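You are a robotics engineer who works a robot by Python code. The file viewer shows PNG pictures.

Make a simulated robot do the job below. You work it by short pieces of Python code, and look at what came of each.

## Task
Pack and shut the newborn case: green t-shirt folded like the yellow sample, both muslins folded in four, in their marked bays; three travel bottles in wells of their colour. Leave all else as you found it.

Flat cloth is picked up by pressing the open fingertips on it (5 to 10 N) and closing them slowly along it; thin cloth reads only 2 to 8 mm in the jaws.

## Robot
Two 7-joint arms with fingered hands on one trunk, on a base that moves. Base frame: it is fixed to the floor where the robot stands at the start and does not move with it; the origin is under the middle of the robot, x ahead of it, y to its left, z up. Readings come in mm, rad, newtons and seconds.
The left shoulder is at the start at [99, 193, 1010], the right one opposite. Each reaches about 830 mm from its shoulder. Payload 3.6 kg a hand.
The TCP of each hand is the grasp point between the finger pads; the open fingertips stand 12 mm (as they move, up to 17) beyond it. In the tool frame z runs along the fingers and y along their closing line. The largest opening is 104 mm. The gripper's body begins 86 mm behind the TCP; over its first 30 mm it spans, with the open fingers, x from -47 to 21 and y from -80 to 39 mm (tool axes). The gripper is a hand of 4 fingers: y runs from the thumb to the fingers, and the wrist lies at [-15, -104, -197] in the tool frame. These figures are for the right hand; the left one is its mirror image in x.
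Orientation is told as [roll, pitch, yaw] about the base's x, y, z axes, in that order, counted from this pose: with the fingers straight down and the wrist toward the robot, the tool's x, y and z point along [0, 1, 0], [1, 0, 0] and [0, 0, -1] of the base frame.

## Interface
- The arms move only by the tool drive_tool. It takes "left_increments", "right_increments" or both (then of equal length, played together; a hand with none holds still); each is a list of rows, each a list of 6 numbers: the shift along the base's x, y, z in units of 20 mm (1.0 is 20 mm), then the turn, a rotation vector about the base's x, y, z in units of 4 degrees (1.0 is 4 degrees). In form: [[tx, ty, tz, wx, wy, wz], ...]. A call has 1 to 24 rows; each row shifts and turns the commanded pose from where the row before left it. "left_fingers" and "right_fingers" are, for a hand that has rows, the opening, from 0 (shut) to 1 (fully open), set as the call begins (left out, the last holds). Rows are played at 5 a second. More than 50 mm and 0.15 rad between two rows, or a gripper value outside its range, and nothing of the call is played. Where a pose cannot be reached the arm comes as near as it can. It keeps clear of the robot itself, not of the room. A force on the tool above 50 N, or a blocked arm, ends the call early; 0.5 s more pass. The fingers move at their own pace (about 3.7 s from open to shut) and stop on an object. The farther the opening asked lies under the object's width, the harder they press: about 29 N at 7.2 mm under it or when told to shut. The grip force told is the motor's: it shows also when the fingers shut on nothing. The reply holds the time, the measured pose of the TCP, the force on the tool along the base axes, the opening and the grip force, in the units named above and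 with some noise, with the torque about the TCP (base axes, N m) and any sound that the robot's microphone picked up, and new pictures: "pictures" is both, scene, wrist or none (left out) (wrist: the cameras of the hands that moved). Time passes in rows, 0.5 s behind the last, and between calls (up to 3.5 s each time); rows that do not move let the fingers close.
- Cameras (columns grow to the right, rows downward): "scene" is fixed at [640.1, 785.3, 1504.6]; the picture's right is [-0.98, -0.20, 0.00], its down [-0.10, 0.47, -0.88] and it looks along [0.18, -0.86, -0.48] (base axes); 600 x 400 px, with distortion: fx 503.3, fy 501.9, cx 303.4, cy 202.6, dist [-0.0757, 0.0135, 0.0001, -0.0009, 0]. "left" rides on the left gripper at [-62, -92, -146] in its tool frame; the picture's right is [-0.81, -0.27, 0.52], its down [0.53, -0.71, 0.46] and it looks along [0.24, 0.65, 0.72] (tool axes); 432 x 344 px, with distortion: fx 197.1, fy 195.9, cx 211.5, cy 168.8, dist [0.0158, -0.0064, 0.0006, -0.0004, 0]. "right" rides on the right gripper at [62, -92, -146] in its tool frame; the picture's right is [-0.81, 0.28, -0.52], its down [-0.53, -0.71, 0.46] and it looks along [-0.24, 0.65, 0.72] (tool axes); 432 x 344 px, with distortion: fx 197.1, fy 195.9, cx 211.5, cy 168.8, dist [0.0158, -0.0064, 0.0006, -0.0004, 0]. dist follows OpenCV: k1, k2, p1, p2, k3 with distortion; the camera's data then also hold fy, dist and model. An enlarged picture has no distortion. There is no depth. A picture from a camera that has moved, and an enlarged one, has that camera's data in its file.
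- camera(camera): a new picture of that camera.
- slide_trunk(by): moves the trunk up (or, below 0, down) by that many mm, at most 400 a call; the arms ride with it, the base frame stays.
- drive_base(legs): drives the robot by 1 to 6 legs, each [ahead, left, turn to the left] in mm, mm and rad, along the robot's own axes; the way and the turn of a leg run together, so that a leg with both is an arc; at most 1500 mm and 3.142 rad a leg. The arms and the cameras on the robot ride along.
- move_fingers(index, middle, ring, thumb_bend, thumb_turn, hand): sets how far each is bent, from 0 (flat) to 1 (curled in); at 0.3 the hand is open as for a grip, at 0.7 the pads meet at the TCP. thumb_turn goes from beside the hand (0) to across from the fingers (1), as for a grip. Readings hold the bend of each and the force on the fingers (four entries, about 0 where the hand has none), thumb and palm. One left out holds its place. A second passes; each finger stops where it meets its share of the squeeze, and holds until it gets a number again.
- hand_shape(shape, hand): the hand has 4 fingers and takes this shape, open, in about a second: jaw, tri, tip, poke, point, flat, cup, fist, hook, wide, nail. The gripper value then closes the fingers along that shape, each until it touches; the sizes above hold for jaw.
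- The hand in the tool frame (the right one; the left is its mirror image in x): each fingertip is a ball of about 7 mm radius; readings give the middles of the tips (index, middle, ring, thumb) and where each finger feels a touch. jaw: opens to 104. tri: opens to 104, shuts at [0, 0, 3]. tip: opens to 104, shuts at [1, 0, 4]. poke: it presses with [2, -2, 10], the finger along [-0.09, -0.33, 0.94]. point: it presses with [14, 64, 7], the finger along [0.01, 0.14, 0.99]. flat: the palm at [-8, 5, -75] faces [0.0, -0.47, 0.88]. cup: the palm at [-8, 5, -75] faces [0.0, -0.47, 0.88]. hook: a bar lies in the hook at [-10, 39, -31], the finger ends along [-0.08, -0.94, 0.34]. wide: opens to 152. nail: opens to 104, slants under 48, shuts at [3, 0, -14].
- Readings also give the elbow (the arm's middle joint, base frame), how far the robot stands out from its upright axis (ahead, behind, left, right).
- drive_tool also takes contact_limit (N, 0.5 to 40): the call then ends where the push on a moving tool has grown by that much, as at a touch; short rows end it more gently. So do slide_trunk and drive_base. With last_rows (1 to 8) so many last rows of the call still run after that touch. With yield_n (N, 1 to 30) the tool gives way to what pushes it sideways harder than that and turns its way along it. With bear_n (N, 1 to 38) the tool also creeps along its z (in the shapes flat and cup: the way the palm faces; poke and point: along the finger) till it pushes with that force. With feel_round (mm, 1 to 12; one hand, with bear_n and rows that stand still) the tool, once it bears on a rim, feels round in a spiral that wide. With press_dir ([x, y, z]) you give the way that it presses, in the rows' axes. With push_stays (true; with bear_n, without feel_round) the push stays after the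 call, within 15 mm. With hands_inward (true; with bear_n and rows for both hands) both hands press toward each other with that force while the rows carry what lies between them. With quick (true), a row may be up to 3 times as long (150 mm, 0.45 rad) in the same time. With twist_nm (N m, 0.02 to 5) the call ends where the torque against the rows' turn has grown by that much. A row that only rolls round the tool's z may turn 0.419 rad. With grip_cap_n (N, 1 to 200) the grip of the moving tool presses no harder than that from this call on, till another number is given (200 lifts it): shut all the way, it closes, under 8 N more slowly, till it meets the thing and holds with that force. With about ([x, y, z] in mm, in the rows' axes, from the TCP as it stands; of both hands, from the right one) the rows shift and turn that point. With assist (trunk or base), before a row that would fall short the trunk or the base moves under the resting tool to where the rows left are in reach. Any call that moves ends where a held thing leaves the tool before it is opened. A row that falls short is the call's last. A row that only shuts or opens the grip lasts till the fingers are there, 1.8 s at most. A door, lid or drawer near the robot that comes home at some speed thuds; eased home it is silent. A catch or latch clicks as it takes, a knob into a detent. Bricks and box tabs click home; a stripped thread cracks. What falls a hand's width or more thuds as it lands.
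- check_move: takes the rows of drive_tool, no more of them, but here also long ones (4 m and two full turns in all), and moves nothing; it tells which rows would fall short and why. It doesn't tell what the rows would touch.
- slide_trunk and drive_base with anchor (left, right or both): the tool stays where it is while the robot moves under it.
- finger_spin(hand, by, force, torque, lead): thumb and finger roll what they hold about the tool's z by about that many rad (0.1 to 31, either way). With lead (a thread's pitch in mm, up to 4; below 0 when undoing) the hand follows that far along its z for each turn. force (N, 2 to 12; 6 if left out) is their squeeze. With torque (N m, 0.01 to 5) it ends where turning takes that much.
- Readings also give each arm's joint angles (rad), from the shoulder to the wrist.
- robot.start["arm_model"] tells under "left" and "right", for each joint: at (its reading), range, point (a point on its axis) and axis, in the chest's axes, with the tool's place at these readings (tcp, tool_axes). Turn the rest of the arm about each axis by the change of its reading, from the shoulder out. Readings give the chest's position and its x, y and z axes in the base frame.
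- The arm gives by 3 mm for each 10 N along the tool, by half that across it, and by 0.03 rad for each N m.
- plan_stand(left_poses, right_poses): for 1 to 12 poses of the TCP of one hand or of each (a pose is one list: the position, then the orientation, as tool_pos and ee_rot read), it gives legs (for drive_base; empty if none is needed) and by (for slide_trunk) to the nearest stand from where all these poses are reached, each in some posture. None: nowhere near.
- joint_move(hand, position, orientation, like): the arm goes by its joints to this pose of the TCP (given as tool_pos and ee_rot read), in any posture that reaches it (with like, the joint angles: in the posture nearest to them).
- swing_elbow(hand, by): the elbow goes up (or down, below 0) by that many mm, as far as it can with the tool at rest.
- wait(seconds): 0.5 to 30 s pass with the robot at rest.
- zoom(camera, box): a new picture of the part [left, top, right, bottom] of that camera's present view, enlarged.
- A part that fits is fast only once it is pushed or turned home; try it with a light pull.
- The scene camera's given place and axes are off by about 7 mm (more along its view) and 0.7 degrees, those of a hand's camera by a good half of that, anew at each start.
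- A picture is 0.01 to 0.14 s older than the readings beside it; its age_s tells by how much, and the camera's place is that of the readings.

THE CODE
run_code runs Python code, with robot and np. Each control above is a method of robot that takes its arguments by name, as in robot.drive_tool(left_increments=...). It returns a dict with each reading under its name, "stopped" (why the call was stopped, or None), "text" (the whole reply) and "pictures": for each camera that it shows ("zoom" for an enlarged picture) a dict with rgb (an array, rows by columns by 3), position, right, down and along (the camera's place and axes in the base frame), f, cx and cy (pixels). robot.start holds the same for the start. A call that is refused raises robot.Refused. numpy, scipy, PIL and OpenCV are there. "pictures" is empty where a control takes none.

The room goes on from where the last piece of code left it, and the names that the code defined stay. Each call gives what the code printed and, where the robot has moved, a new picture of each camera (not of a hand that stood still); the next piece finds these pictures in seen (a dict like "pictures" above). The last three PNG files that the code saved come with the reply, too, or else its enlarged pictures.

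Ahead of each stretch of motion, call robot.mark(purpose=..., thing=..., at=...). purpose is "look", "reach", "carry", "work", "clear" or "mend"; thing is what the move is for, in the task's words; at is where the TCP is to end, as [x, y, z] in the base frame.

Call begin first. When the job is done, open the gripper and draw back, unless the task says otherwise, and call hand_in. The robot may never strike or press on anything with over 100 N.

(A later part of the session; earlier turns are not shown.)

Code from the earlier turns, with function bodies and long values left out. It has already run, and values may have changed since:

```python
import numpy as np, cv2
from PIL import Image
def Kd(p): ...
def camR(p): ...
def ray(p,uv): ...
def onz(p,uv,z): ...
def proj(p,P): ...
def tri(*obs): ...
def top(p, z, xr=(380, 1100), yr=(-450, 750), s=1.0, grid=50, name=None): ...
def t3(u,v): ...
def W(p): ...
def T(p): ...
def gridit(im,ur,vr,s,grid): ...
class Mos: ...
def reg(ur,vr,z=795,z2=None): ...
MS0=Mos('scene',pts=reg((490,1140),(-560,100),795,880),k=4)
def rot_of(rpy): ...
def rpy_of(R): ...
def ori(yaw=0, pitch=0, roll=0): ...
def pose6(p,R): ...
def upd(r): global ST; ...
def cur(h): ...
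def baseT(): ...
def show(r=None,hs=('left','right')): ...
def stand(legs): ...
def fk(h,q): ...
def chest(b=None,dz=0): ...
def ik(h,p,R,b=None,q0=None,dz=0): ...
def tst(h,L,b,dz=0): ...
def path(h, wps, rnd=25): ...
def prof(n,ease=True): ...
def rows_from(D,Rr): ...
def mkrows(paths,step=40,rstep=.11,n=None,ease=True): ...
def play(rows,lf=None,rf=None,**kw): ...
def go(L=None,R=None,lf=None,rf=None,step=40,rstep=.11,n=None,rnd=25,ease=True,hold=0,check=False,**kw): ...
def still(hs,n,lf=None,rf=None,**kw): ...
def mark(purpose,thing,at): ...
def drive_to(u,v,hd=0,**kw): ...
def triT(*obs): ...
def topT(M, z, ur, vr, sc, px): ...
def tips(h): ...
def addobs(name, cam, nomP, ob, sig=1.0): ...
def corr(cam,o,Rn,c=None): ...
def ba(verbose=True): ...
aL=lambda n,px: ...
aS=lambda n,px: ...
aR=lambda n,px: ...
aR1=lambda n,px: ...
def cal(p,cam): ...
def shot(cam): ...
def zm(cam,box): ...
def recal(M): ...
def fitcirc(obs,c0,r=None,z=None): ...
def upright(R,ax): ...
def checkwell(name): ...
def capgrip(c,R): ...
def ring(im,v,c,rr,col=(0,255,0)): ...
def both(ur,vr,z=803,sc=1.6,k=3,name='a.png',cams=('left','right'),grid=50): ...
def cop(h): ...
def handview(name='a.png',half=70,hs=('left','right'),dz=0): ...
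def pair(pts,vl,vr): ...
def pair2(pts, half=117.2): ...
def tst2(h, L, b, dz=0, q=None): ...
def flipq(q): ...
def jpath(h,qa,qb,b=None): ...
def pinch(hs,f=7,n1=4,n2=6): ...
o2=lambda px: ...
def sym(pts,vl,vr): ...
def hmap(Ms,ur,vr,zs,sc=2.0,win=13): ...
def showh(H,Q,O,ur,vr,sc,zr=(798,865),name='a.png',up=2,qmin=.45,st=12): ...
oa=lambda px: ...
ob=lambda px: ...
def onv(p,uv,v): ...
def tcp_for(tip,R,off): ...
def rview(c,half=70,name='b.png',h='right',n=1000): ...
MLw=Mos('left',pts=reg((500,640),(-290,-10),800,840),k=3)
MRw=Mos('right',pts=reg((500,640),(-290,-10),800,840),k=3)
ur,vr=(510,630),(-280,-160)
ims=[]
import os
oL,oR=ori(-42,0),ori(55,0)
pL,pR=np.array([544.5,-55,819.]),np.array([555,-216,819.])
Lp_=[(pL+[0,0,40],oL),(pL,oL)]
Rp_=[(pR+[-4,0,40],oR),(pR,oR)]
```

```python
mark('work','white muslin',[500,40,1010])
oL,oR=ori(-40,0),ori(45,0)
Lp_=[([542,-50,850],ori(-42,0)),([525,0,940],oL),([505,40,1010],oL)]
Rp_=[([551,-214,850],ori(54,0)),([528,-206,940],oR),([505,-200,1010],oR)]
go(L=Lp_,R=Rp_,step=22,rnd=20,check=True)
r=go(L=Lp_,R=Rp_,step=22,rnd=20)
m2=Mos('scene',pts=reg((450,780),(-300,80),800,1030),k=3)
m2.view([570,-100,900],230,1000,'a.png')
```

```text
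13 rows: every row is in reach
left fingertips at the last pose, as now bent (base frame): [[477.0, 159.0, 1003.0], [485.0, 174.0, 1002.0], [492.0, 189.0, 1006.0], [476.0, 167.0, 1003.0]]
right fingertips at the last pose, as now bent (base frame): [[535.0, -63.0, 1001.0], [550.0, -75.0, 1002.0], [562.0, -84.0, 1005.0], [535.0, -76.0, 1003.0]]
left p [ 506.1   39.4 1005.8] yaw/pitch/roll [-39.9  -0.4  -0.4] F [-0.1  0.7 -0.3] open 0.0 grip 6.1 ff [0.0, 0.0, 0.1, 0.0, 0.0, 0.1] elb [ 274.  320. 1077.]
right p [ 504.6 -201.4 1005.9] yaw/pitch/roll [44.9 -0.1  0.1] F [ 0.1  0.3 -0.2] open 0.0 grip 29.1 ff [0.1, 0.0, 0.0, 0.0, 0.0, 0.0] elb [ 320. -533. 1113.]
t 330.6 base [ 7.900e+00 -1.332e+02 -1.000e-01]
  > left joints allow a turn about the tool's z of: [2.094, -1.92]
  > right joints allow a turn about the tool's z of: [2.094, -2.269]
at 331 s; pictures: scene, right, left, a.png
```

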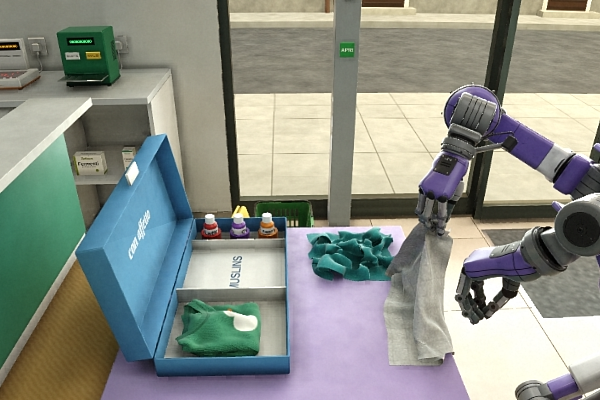

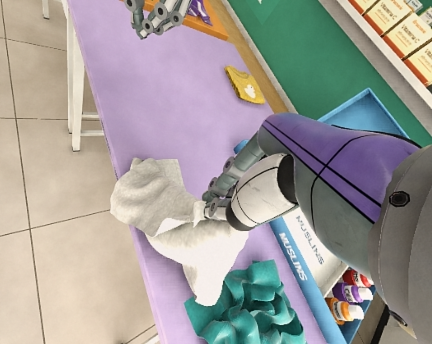

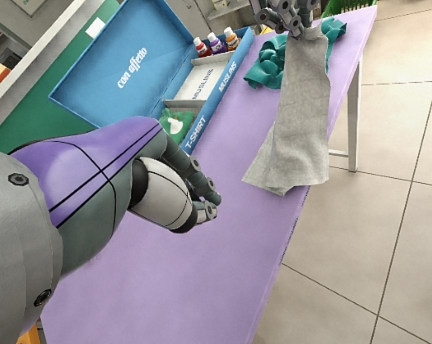

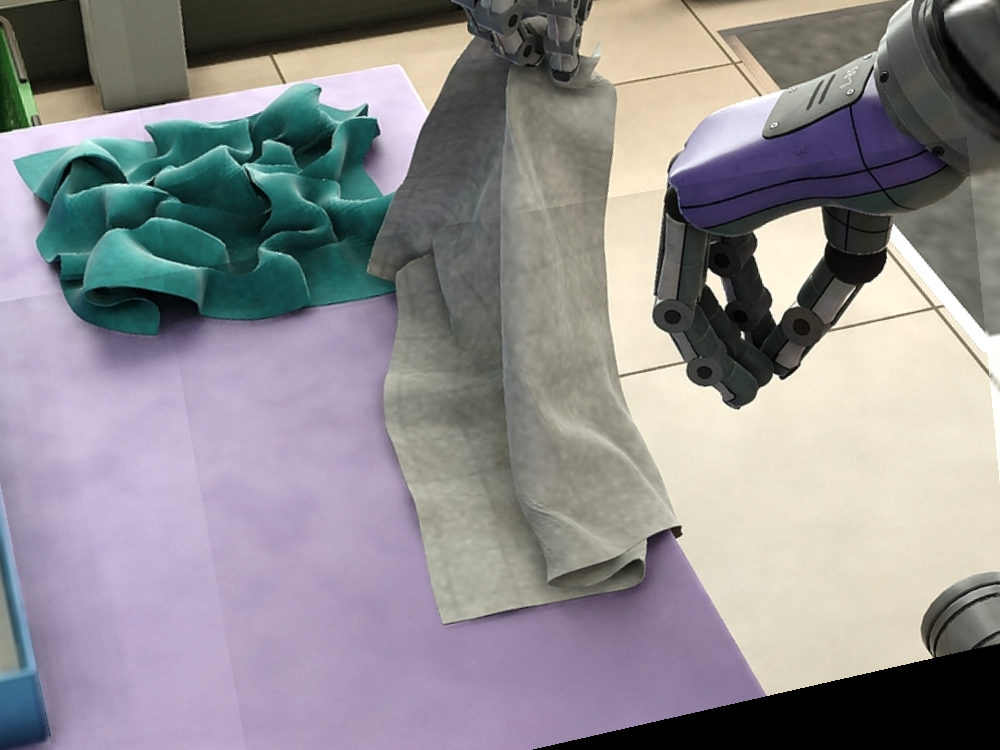

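```python
ML=Mos('left',pts=reg((460,640),(-260,-30),795,900),k=3)
MR=Mos('right',pts=reg((460,640),(-300,-30),795,830),k=3)
MS=Mos('scene',pts=reg((460,640),(-260,-30),795,900),k=5)
ML.view([530,-110,815],100,800,'a.png')
MR.view([530,-130,815],130,800,'b.png')
MS.view([530,-110,815],100,800,'c.png')
```

```text
at 331 s; pictures: a.png, b.png, c.png
```

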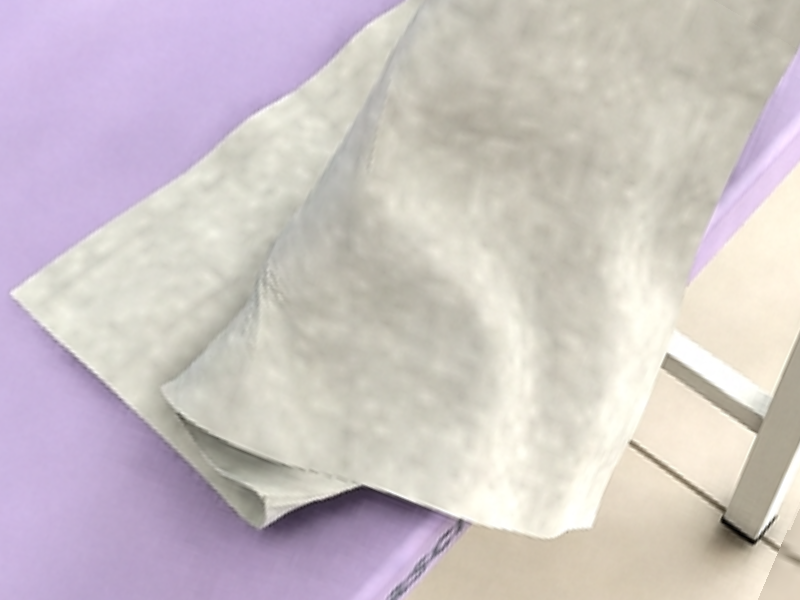

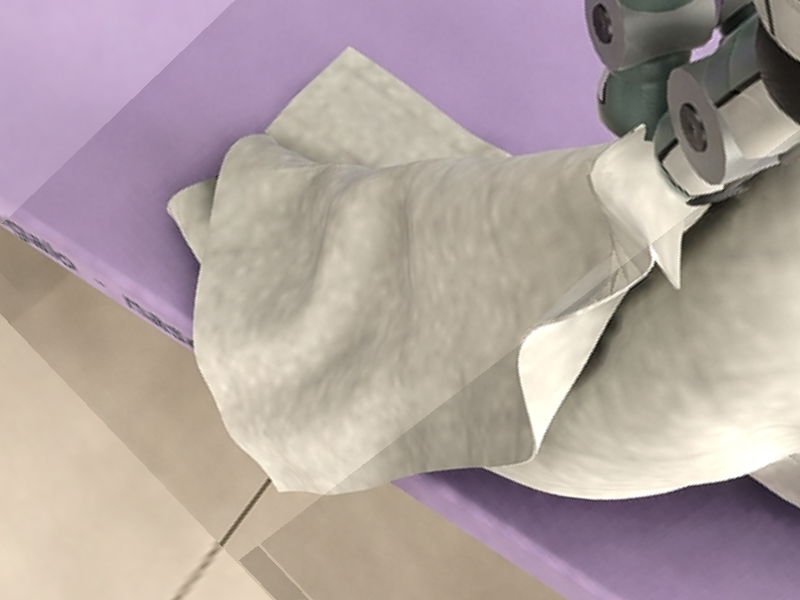

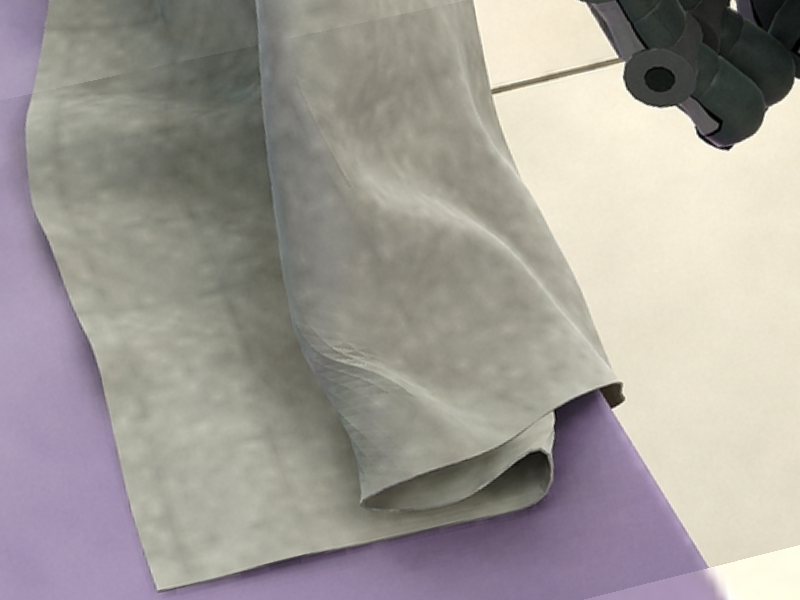

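```python
import dis
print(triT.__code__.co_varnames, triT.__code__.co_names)
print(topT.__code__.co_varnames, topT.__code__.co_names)
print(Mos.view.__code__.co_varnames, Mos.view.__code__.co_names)
print([a for a in dir(ML) if not a.startswith('__')])
v=ML.view([530,-110,815],100,800,'t.png'); print(type(v), v.keys() if isinstance(v,dict) else '')
os.remove('t.png')
dis.dis(triT)
```

```text
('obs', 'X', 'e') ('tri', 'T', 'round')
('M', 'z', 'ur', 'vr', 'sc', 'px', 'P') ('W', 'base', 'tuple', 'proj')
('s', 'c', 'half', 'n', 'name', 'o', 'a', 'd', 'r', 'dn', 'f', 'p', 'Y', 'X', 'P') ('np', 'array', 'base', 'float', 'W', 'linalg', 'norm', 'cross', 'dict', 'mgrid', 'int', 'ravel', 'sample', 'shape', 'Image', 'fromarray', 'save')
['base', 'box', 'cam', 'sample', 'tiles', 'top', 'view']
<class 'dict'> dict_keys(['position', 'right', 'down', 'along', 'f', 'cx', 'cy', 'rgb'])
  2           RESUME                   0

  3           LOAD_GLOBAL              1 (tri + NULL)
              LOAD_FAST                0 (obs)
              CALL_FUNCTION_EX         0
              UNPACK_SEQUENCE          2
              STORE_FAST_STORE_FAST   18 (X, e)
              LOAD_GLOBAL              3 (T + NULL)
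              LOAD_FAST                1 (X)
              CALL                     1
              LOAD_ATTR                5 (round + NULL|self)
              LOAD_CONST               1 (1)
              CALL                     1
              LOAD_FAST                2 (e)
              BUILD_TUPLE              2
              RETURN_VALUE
at 331 s; pictures: none, as the robot has not moved
```

```python
va=ML.view([530,-110,815],100,800,'t.png'); vb=MR.view([530,-130,815],130,800,'t.png'); vc=MS.view([530,-110,815],100,800,'t.png'); os.remove('t.png')
print('NL',triT((va,(592,527)),(vb,(279,490)),(vc,(623,403))))
print('NL lr',triT((va,(592,527)),(vb,(279,490))))
print('FL',triT((va,(11,293)),(vb,(351,46)),(vc,(158,590))))
print('pleat top',triT((va,(163,389)),(vc,(361,503))))
print('pleat low',triT((va,(263,527)),(vc,(548,492))))
def epi(pa,uva,pb,zs):
    return [(z,np.round(onz(pa,uva,z),1),np.round(proj(pb,W(onz(pa,uva,z))),0)) for z in zs]
print(onz(vb,(533,460),900))
ML2=Mos('left',pts=reg((450,620),(-260,-60),790,1020),k=3)
vd=ML2.view([510,-170,900],150,1000,'a.png')
MS2=Mos('scene',pts=reg((450,620),(-260,-60),790,1020),k=4)
ve=MS2.view([510,-170,900],150,1000,'b.png')
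```

```text
NL (array([ 467. , -117.7,  752.1]), [1.4, 2.3, 3.5])
NL lr (array([ 468.8, -118.9,  751. ]), [0.2, 0.2])
FL (array([614.7, -51.2, 800.5]), [1.2, 0.8, 0.7])
pleat top (array([561.6, -56.3, 805. ]), [0.4, 0.4])
pleat low (array([517.7, -45.5, 803.1]), [0.9, 0.9])
[513.48805884 -76.47351363 900.        ]
at 331 s; pictures: a.png, b.png
```

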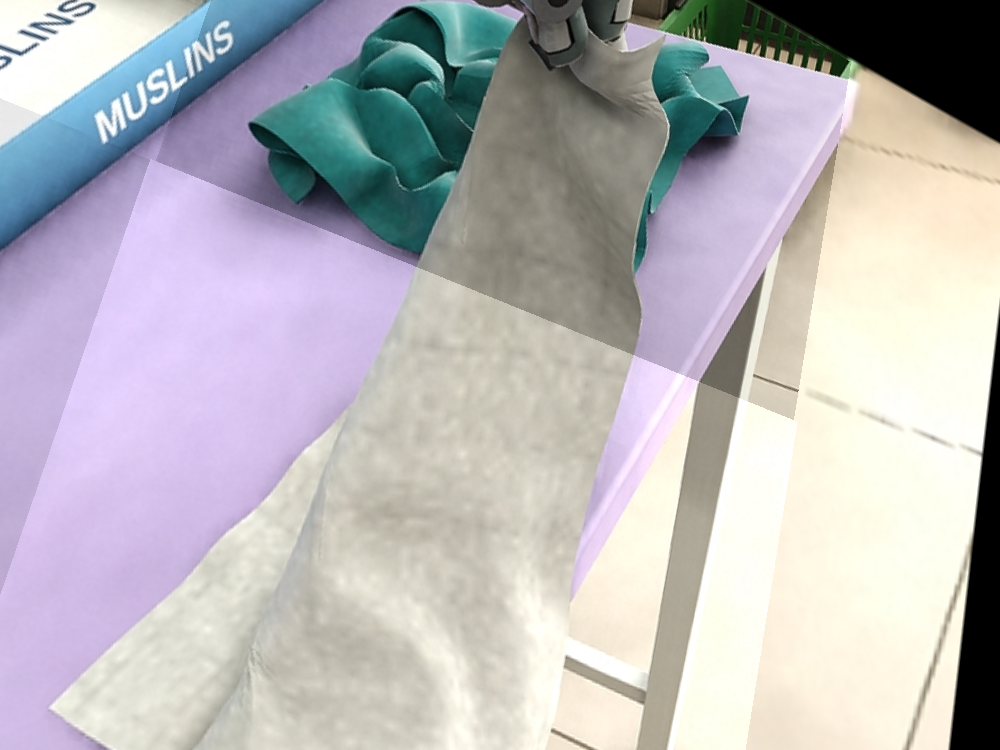

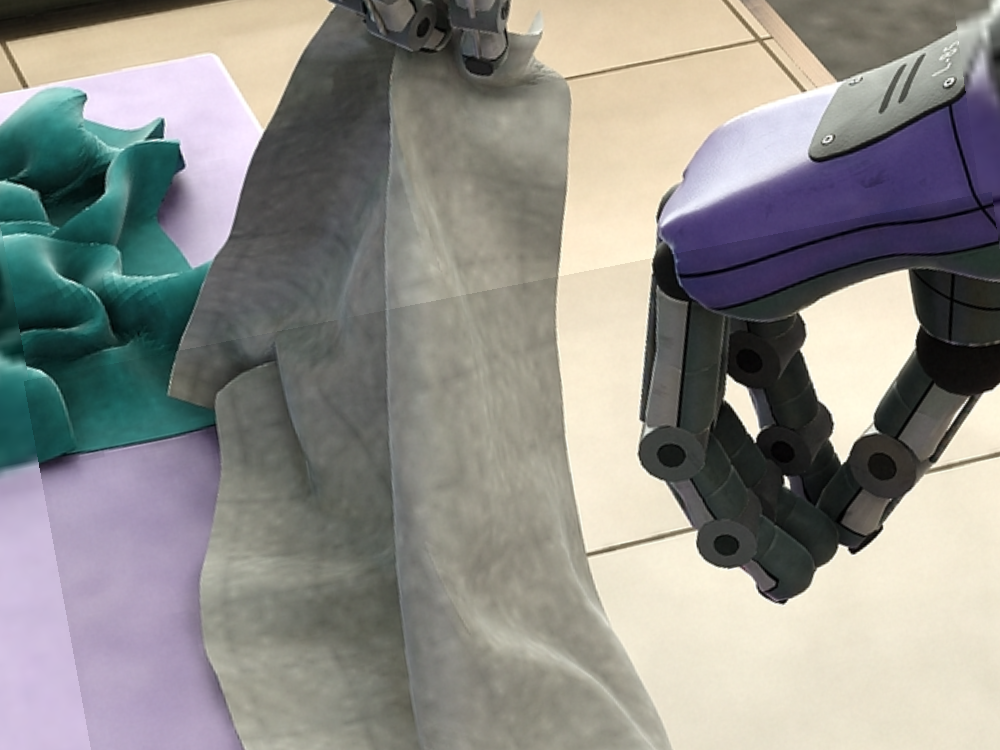

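```python
print(cur('left')[1], ori(-40,0))
def Rtab(z,x):
    z=np.array(z,float); z/=np.linalg.norm(z); x=np.array(x,float); x-=z*(x@z); x/=np.linalg.norm(x); y=np.cross(z,x)
    A=np.array([[np.cos(np.radians(14.3)),-np.sin(np.radians(14.3)),0],[np.sin(np.radians(14.3)),np.cos(np.radians(14.3)),0],[0,0,1]])
    return A@np.array([x,y,z]).T
print(Rtab([0,0,-1],[np.sin(np.radians(40)),np.cos(np.radians(40)),0]))
def side(beta,down=0):
    b=np.radians(beta); d=np.radians(down)
    return Rtab([np.cos(b)*np.cos(d),np.sin(b)*np.cos(d),-np.sin(d)],[-np.cos(b)*np.sin(d),-np.sin(b)*np.sin(d),-np.cos(d)])
go(R=[([530,-195,1080],ori(20,8)),([570,-190,1135],ori(-15,15))],check=True)
for b in (-30,-55,-80):
    print(b); go(L=[([520,-20,930],side(b,35)),([540,-130,885],side(b,20))],check=True)
```

```text
[[ 0.43220746  0.90172585 -0.00933784]
 [ 0.90174703 -0.43225165 -0.00328645]
 [-0.00699977 -0.00699994 -0.999951  ]] [[ 0.43365908  0.90107702  0.        ]
 [ 0.90107702 -0.43365908  0.        ]
 [ 0.          0.         -1.        ]]
[[ 0.43365908  0.90107702  0.        ]
 [ 0.90107702 -0.43365908  0.        ]
 [ 0.          0.         -1.        ]]
12 rows: every row is in reach
right fingertips at the last pose, as now bent (base frame): [[605.0, -36.0, 1131.0], [602.0, -55.0, 1132.0], [599.0, -70.0, 1134.0], [593.0, -43.0, 1130.0]]
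-30
23 rows: left hand would fall short: row 14, 15, 16, 17, 18, 19 (row 14: joint 4 at its end (1 is at the shoulder); short by 5.0 mm and 0.087 rad; another posture of the arm reaches the last pose; with assist the robot looks for a place from which the rows are in reach)
left fingertips at the last pose, as now bent (base frame): [[562.0, 10.0, 890.0], [555.0, 10.0, 873.0], [547.0, 15.0, 859.0], [554.0, 3.0, 884.0]]
-55
20 rows: left hand would fall short: row 15, 16 (row 15: joint 4 at its end (1 is at the shoulder); short by 5.0 mm and 0.087 rad; another posture of the arm reaches the last pose; with assist the robot looks for a place from which the rows are in reach)
left fingertips at the last pose, as now bent (base frame): [[562.0, 7.0, 890.0], [556.0, 10.0, 873.0], [550.0, 17.0, 860.0], [552.0, 4.0, 885.0]]
-80
17 rows: every row is in reach
left fingertips at the last pose, as now bent (base frame): [[560.0, 4.0, 890.0], [556.0, 9.0, 873.0], [554.0, 18.0, 859.0], [550.0, 5.0, 884.0]]
at 331 s; pictures: scene
```

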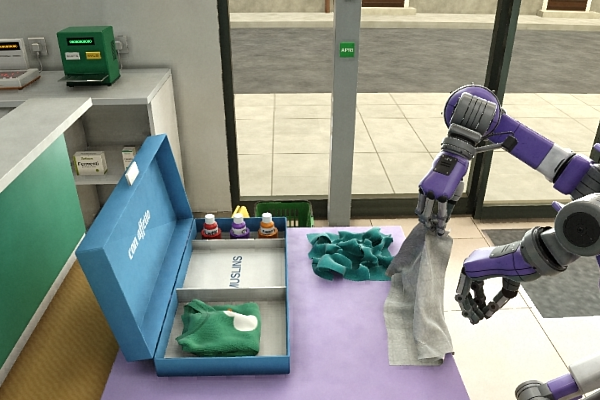

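```python
mark('mend','white muslin',[640,-170,1135])
Rp_=[([540,-192,1085],ori(22,6)),([635,-175,1138],ori(-20,15))]
Lp_=[([535,45,985],ori(-55,20)),([575,20,925],side(-70,35))]
go(L=Lp_,R=Rp_,step=18,rnd=40,check=True)
```

```text
20 rows: every row is in reach
left fingertips at the last pose, as now bent (base frame): [[559.0, 159.0, 928.0], [551.0, 166.0, 913.0], [546.0, 178.0, 903.0], [547.0, 159.0, 924.0]]
right fingertips at the last pose, as now bent (base frame): [[664.0, -6.0, 1134.0], [660.0, -25.0, 1135.0], [656.0, -40.0, 1137.0], [653.0, -12.0, 1133.0]]
at 331 s; pictures: scene
```

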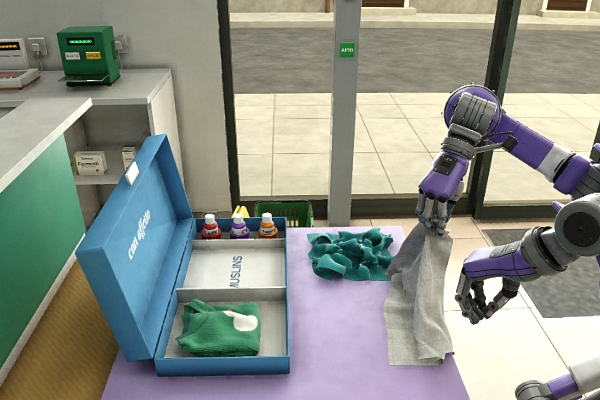

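```python
r=go(L=Lp_,R=Rp_,step=18,rnd=40,lf=60)
ML=Mos('left',pts=reg((540,740),(-300,-60),800,1050),k=3)
MR=Mos('right',pts=reg((540,740),(-300,-60),800,1000),k=3)
MS=Mos('scene',pts=reg((540,740),(-300,-60),800,1100),k=4)
va=ML.view([630,-160,900],160,900,'a.png')
vb=MR.view([630,-160,880],130,900,'b.png')
vc=MS.view([630,-160,930],200,900,'c.png')
```

```text
left p [574.6  20.5 924.8] yaw/pitch/roll [ 20.1   0.2 -55. ] F [-0.4 -0.2  0.5] open 61.9 grip 0.1 ff [0.0, 0.0, 0.0, 0.1, 0.1, 0.0] elb [ 219.  355. 1004.]
right p [ 634.5 -175.4 1138.6] yaw/pitch/roll [-20.  15.   0.] F [0.9 0.3 0.7] open 0.0 grip 29.2 ff [0.0, 0.0, 0.0, 0.0, 0.0, 0.0] elb [ 369. -373. 1181.]
t 335.5 base [ 7.900e+00 -1.332e+02 -1.000e-01]
  > left joints allow a turn about the tool's z of: [6.283, -2.618]
  > right joints allow a turn about the tool's z of: [1.047, -1.92]
at 337 s; pictures: scene, right, left, a.png, b.png, c.png
```

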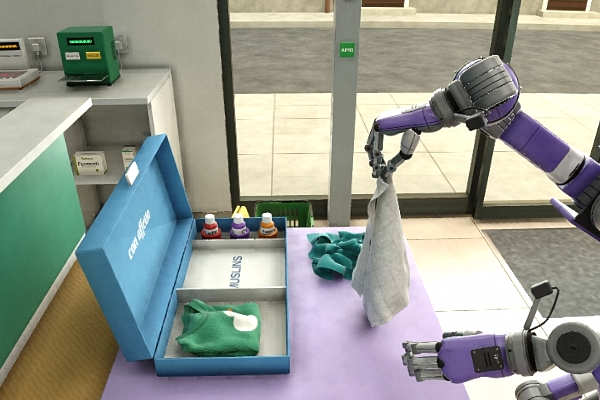

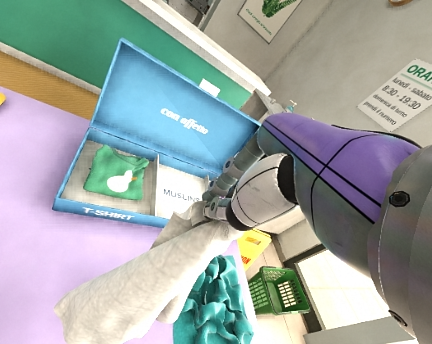

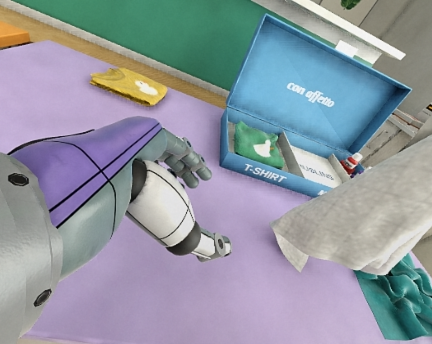

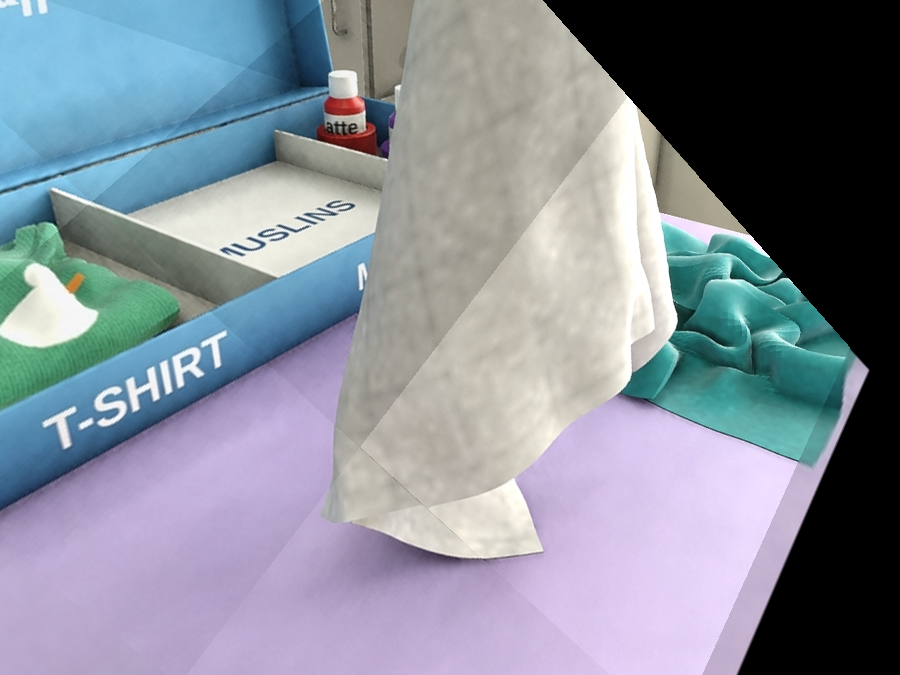

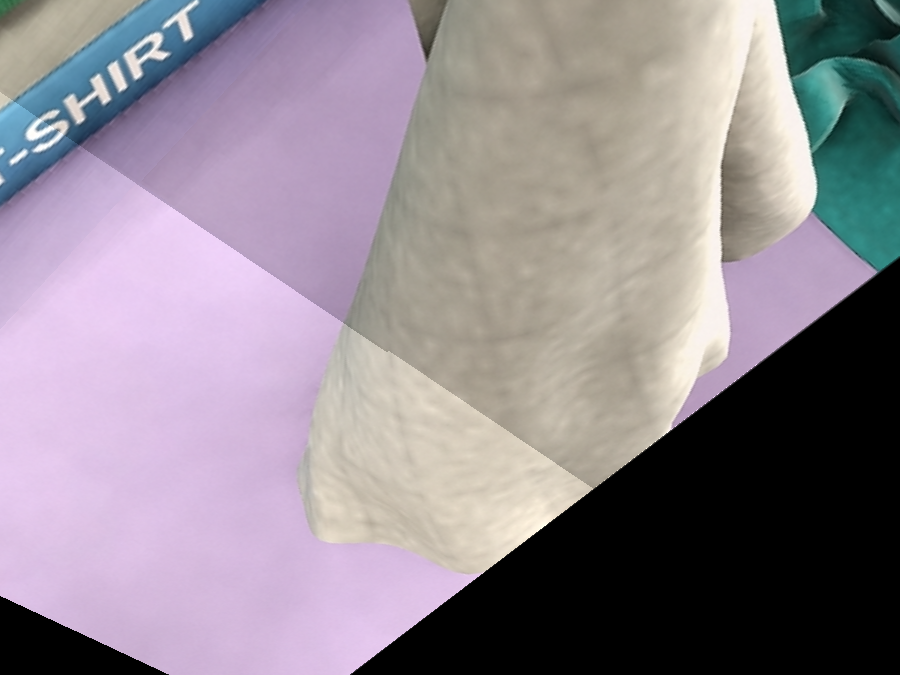

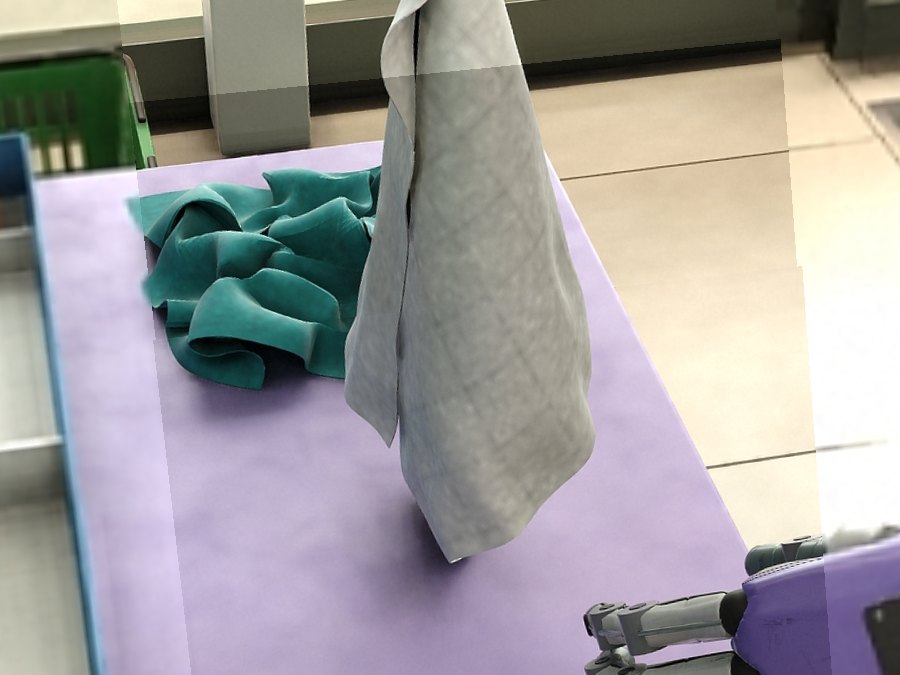

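```python
def rays(pa,uva,others,zs):
    for z in zs:
        P=onz(pa,uva,z)
        print(z,np.round(P,1),[np.round(proj(o,W(P)),0) for o in others])
print('left corner'); rays(va,(654,330),(vb,vc),(850,860,870,880,890,900))
print('scene corner'); rays(vc,(389,446),(va,vb),(840,850,860,870,880,890,900))
print('FL',onz(va,(542,552),800), 'pleat',triT((va,(322,513)),(vc,(452,562))))
ML=Mos('left',pts=reg((560,680),(-280,-140),830,1000),k=5)
va2=ML.view([610,-195,900],80,900,'a.png')
MS=Mos('scene',pts=reg((560,700),(-260,-100),800,1150),k=6)
vc2=MS.view([635,-175,1060],100,900,'b.png')
vc3=MS.view([635,-175,890],100,900,'c.png')
```

```text
left corner
850 [ 664.3 -133.4  850. ] [array([[312., 348.]]), array([[390., 524.]])]
860 [ 653.2 -118.8  860. ] [array([[297., 395.]]), array([[421., 524.]])]
870 [ 642.1 -104.3  870. ] [array([[281., 445.]]), array([[453., 524.]])]
880 [630.9 -89.7 880. ] [array([[263., 500.]]), array([[486., 524.]])]
890 [619.8 -75.1 890. ] [array([[244., 559.]]), array([[520., 524.]])]
900 [608.6 -60.5 900. ] [array([[224., 623.]]), array([[555., 525.]])]
scene corner
840 [679.9 -33.8 840. ] [array([[ 89., 607.]]), array([[ 36., 537.]])]
850 [679.3 -21.4 850. ] [array([[ 48., 609.]]), array([[ -6., 560.]])]
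860 [678.6  -9.  860. ] [array([[  3., 611.]]), array([[-50., 586.]])]
870 [678.    3.4 870. ] [array([[-46., 612.]]), array([[-97., 612.]])]
880 [677.4  15.7 880. ] [array([[-101.,  615.]]), array([[-148.,  641.]])]
890 [676.7  28.1 890. ] [array([[-164.,  617.]]), array([[-201.,  672.]])]
900 [676.1  40.5 900. ] [array([[-234.,  620.]]), array([[-259.,  705.]])]
FL [625.46550559 -27.90481279 800.        ] pleat (array([ 642.9, -103.2,  850.1]), [0.9, 0.9])
at 337 s; pictures: a.png, b.png, c.png
```

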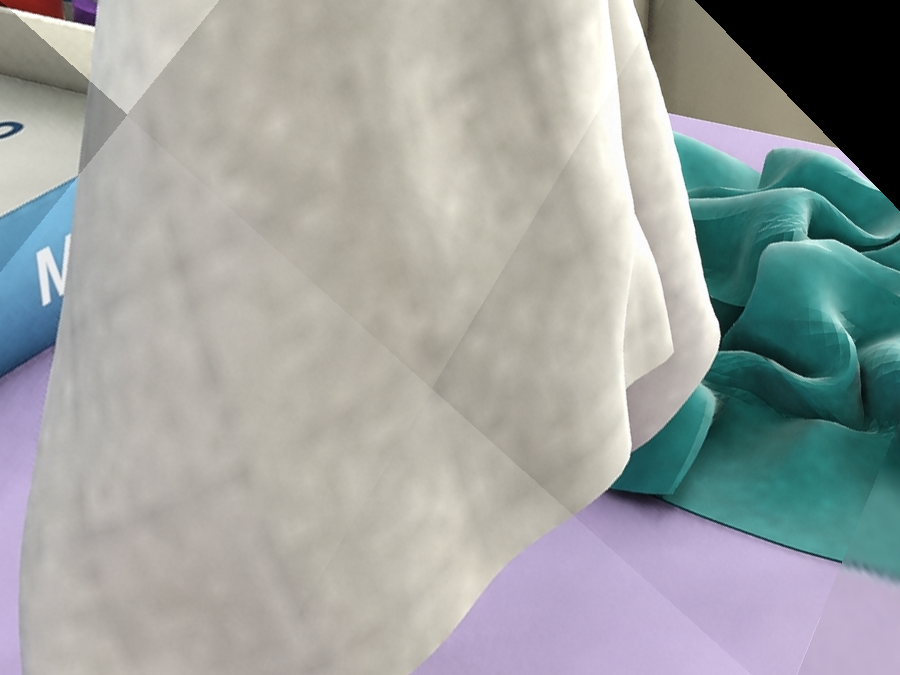

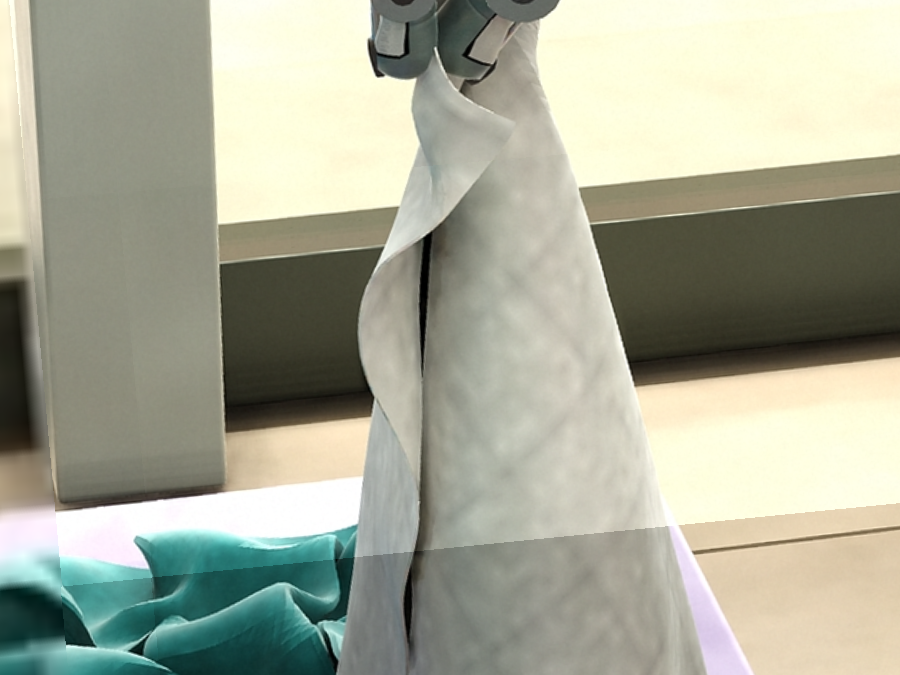

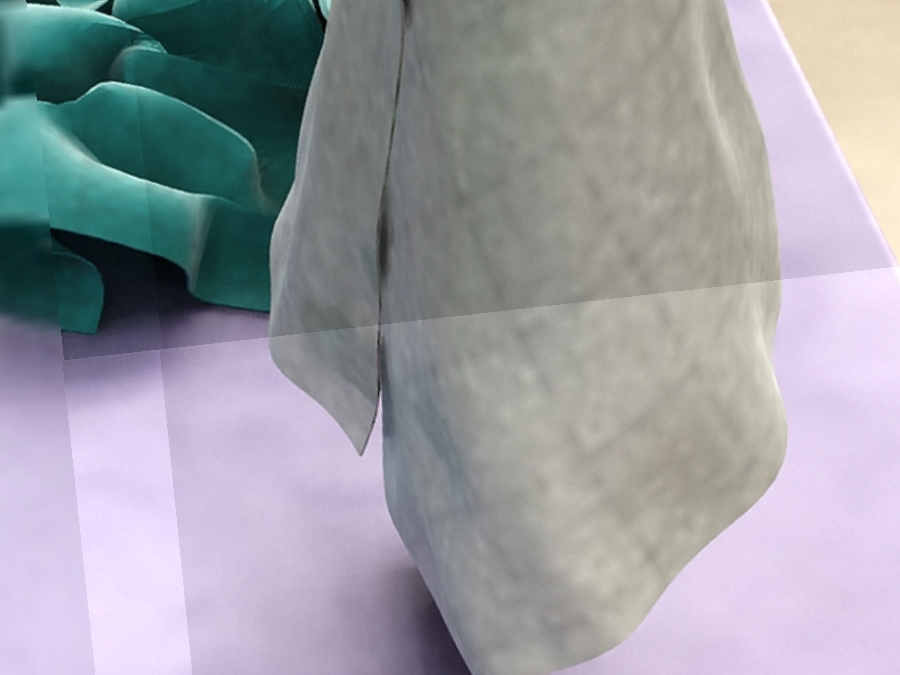

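```python
mark('mend','white muslin',[650,-175,1165])
Rp_=[([650,-175,1165],ori(45,12))]
go(R=Rp_,rstep=0.09,check=True)
r=go(R=Rp_,rstep=0.09,hold=2)
ML=Mos('left',pts=reg((560,760),(-300,-60),800,1050),k=3)
MR=Mos('right',pts=reg((560,760),(-300,-60),800,1000),k=3)
MS=Mos('scene',pts=reg((560,760),(-300,-60),800,1100),k=4)
va=ML.view([650,-160,900],140,900,'a.png')
vb=MR.view([650,-160,880],130,900,'b.png')
vc=MS.view([650,-160,930],170,900,'c.png')
```

```text
15 rows: every row is in reach
right fingertips at the last pose, as now bent (base frame): [[670.0, 0.0, 1161.0], [685.0, -13.0, 1162.0], [696.0, -23.0, 1163.0], [669.0, -13.0, 1161.0]]
right p [ 650.  -174.4 1164.3] yaw/pitch/roll [45.1 12.  -0.1] F [ 0.6  0.4 -0.2] open 0.0 grip 29.6 ff [0.0, 0.1, 0.1, 0.0, 0.1, 0.0] elb [ 379. -410. 1145.]
t 340.3 base [ 7.900e+00 -1.332e+02 -1.000e-01]
  > right joints allow a turn about the tool's z of: [1.745, -0.524]
at 341 s; pictures: scene, right, a.png, b.png, c.png
```

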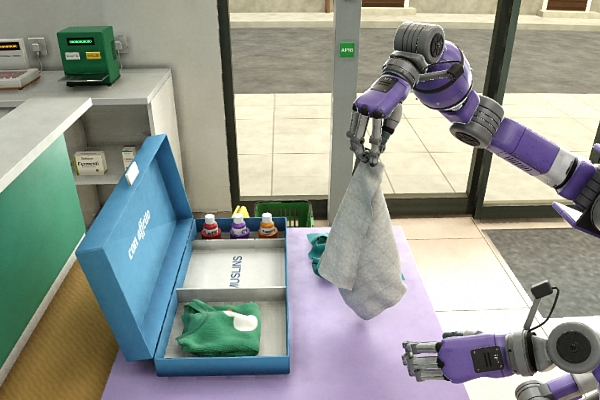

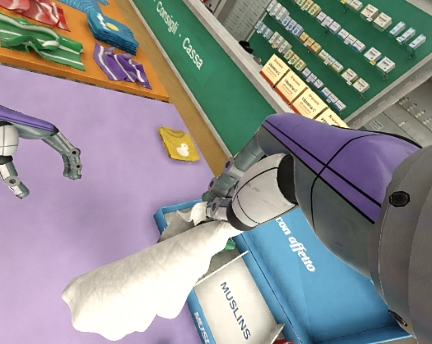

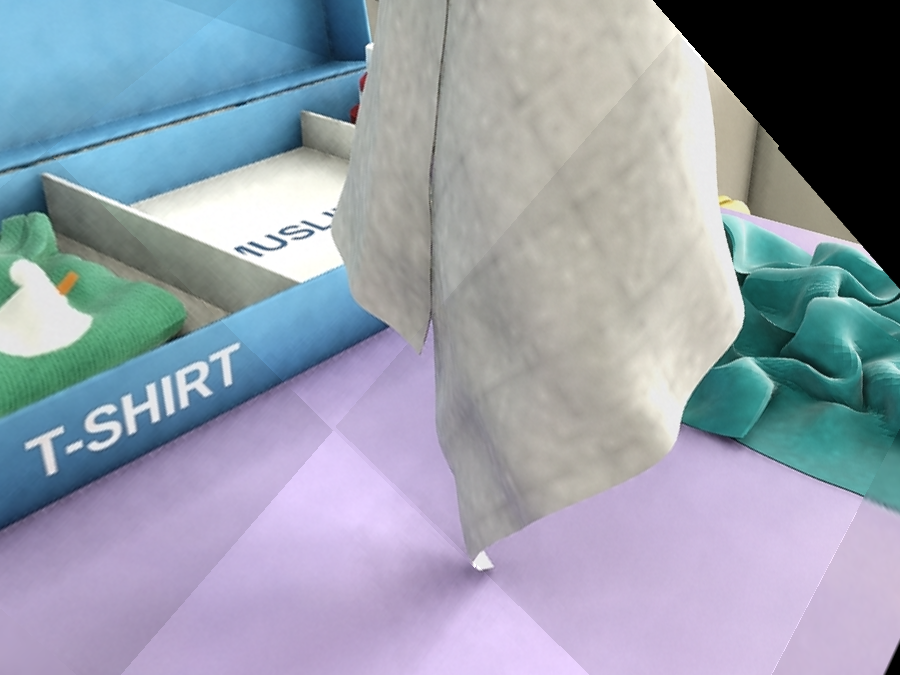

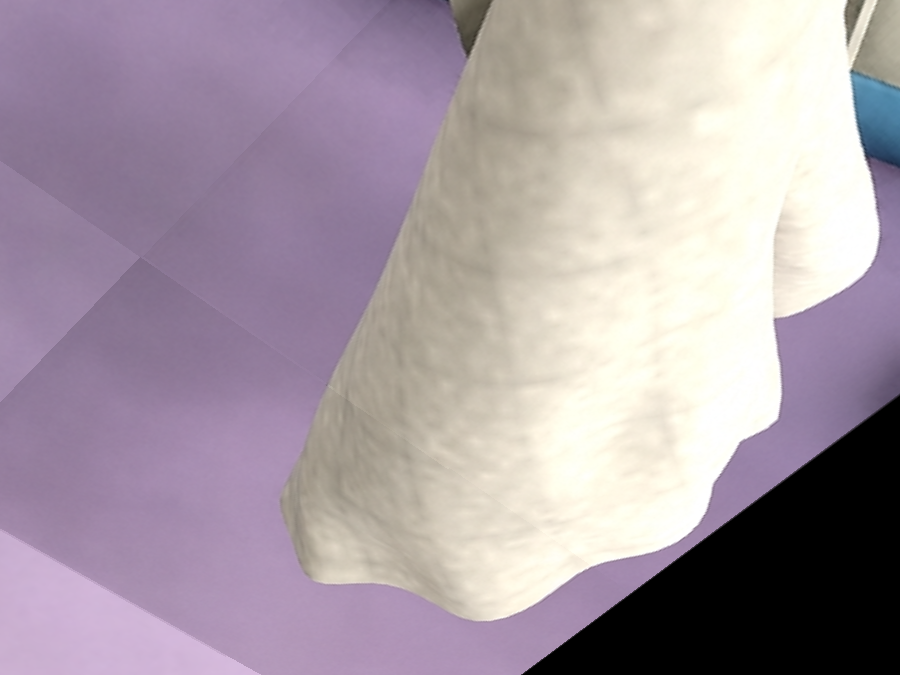

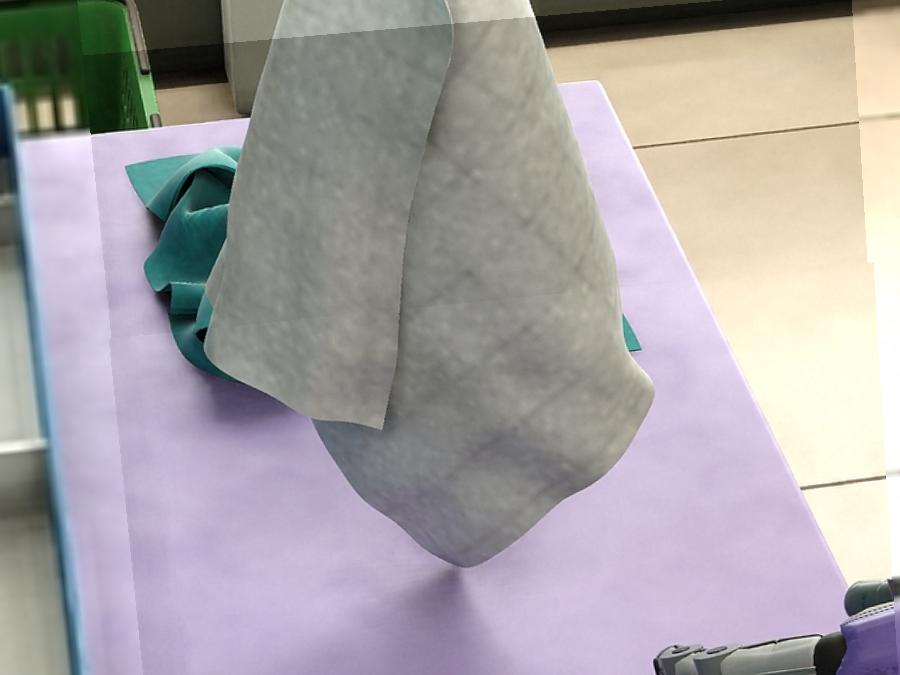

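```python
print('A',triT((va,(421,354)),(vc,(383,429))))
print('pleat',triT((va,(472,557)),(vc,(468,567))))
def curve_match(pa,ptsa,pb,polyb,zr=(820,1100)):
    polyb=np.array(polyb,float)
    dense=np.vstack([np.linspace(polyb[i],polyb[i+1],30) for i in range(len(polyb)-1)])
    for q in ptsa:
        best=None
        o=np.array(pa['position'],float)
        d=np.array(pa['along'])+np.array(pa['right'])*(q[0]-pa['cx'])/pa['f']+np.array(pa['down'])*(q[1]-pa['cy'])/pa['f']
        ts=np.arange(100,1500,1.0); P=o+ts[:,None]*d
        ok=(P[:,2]>zr[0])&(P[:,2]<zr[1]); P=P[ok]
        D=P-np.array(pb['position']); zc=D@np.array(pb['along'])
        uv=np.c_[pb['cx']+pb['f']*(D@np.array(pb['right']))/zc,pb['cy']+pb['f']*(D@np.array(pb['down']))/zc]
        dd=np.linalg.norm(uv[:,None]-dense[None],axis=2).min(1); i=dd.argmin()
        print(q,np.round(T(P[i]),1),round(dd[i],1))
print('free edge'); curve_match(va,[(430,320),(432,260),(431,190),(437,100),(446,10)],vc,[(383,429),(398,350),(404,260),(415,190),(435,120),(452,40),(447,0)])
print('bottom edge'); curve_match(va,[(400,335),(380,320),(353,300),(340,260),(333,235)],vc,[(383,429),(345,423),(305,417),(260,390),(215,367),(204,345),(208,290)])
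print('big face bottom'); curve_match(va,[(520,528),(600,492),(668,455),(700,380),(740,325)],vc,[(468,567),(510,545),(555,505),(610,473),(640,425),(655,392),(622,348)])
```

```text
A (array([ 674. , -173. ,  879.7]), [0.1, 0.1])
pleat (array([ 642.4, -162.2,  813.5]), [1.3, 1.3])
free edge
(430, 320) [ 671.2 -174.5  893. ] 0.3
(432, 260) [ 667.9 -172.1  916.9] 0.4
(431, 190) [ 666.4 -170.2  941.6] 1.4
(437, 100) [ 663.9 -170.5  970.2] 0.0
(446, 10) [ 659.5 -169.5  996.9] 0.6
bottom edge
(400, 335) [ 683.9 -173.2  883.4] 0.2
(380, 320) [ 691.4 -171.3  887.4] 0.3
(353, 300) [ 700.6 -167.7  893.5] 0.5
(340, 260) [ 718.4 -179.3  899.3] 0.7
(333, 235) [ 729.2 -186.6  903.6] 0.5
big face bottom
(520, 528) [ 606.6 -140.9  859.4] 0.7
(600, 492) [ 581.5 -142.5  883.9] 0.7
(668, 455) [ 569.4 -155.9  894.4] 0.7
(700, 380) [ 575.7 -182.5  903.3] 11.9
(740, 325) [ 571.2 -193.9  918. ] 60.0
at 341 s; pictures: none, as the robot has not moved
```

```python
mark('reach','white muslin',[694,-172,906])
Ls=side(-55,15)
d=np.array([np.cos(np.radians(-55)),np.sin(np.radians(-55)),0])
p1=np.array([682,-166,906.])
Lp_=[(p1-80*d+[0,0,8],Ls),(p1-12*d,Ls)]
go(L=Lp_+[([694,-172,906],Ls)],step=18,rnd=20,check=True)
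r=go(L=Lp_,step=18,rnd=25,lf=40)
print(tips('left'))
ML=Mos('left',pts=reg((620,740),(-220,-120),860,960),k=3)
MS=Mos('scene',pts=reg((620,740),(-220,-120),860,960),k=6)
va=ML.view([675,-170,905],60,800,'a.png')
vc=MS.view([675,-170,905],80,800,'c.png')
```

```text
15 rows: every row is in reach
left fingertips at the last pose, as now bent (base frame): [[743.0, 29.0, 911.0], [741.0, 33.0, 895.0], [734.0, 37.0, 880.0], [693.0, -26.0, 906.0]]
left p [ 674.8 -155.9  906.5] yaw/pitch/roll [ 35.   -0.1 -74.8] F [-0.3 -0.   0.3] open 40.3 grip 0.1 ff [0.0, 0.1, 0.1, 0.0, 0.1, 0.1] elb [363. 207. 905.]
t 344.3 base [ 7.900e+00 -1.332e+02 -1.000e-01]
  > left joints allow a turn about the tool's z of: [1.222, -2.094]
[[ 699.96902503 -145.27895408  911.20861544]
 [ 697.13276721 -141.81180564  895.11748362]
 [ 693.76551853 -134.79325994  880.93045952]
 [ 653.37149753 -174.12174611  905.12143393]]
at 345 s; pictures: scene, left, a.png, c.png
```

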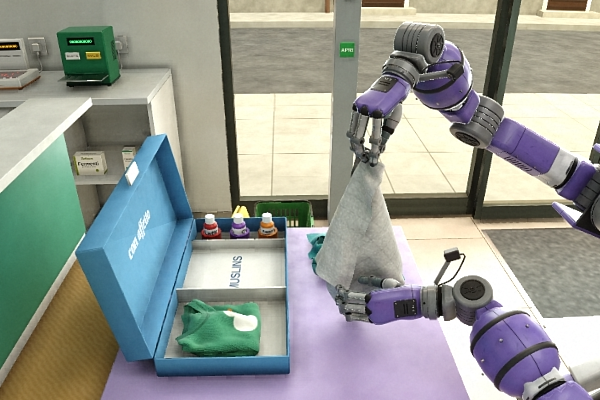

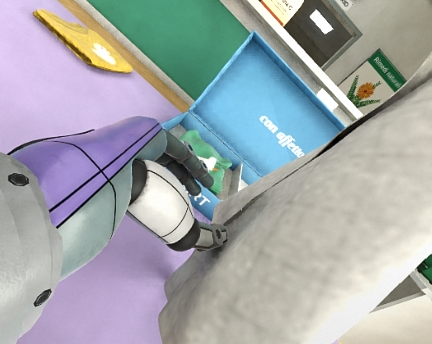

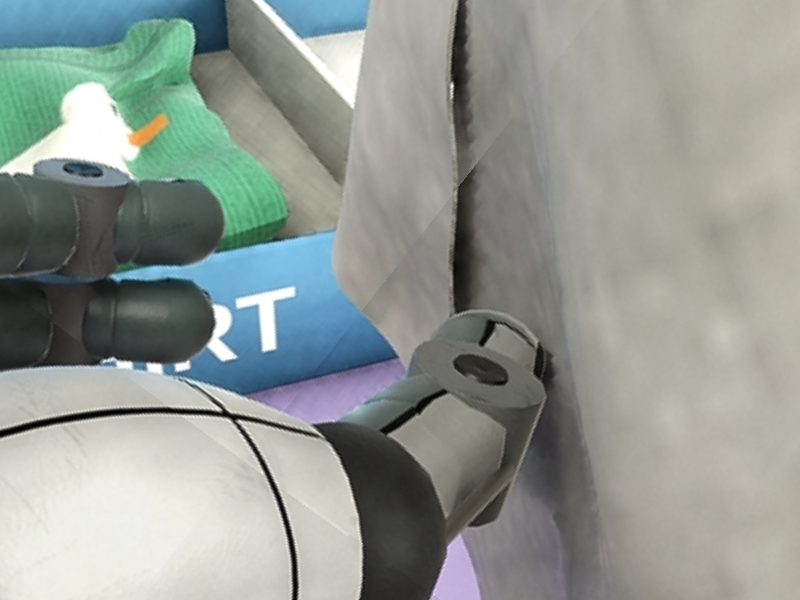

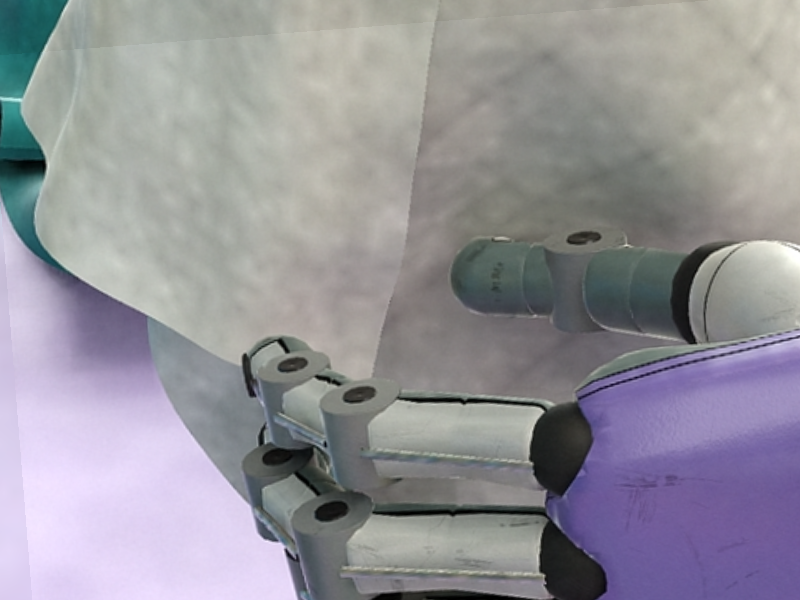

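```python
print('free edge'); curve_match(va,[(454,308),(456,250),(457,190),(452,90),(458,5)],vc,[(373,378),(398,280),(410,220),(428,100),(440,0)],zr=(860,1000))
print('bottom edge'); curve_match(va,[(405,365),(370,322),(335,280)],vc,[(330,372),(245,365),(150,315),(70,272),(35,235),(45,160)],zr=(860,1000))
print(np.round(proj(va,W(tips('left')[3]))),np.round(proj(vc,W(tips('left')[3]))))
```

```text
free edge
(454, 308) [ 674.2 -178.6  901.9] 0.3
(456, 250) [ 672.3 -177.8  913.4] 1.2
(457, 190) [ 671.  -177.1  924.1] 1.0
(452, 90) [ 670.  -175.4  940. ] 2.5
(458, 5) [ 668.3 -175.2  952.3] 1.5
bottom edge
(405, 365) [ 687.7 -176.2  882.8] 4.4
(370, 322) [ 695.2 -172.9  887.8] 1.5
(335, 280) [ 703.5 -169.7  892.3] 1.0
[[488. 372.]] [[502. 276.]]
at 345 s; pictures: none, as the robot has not moved
```

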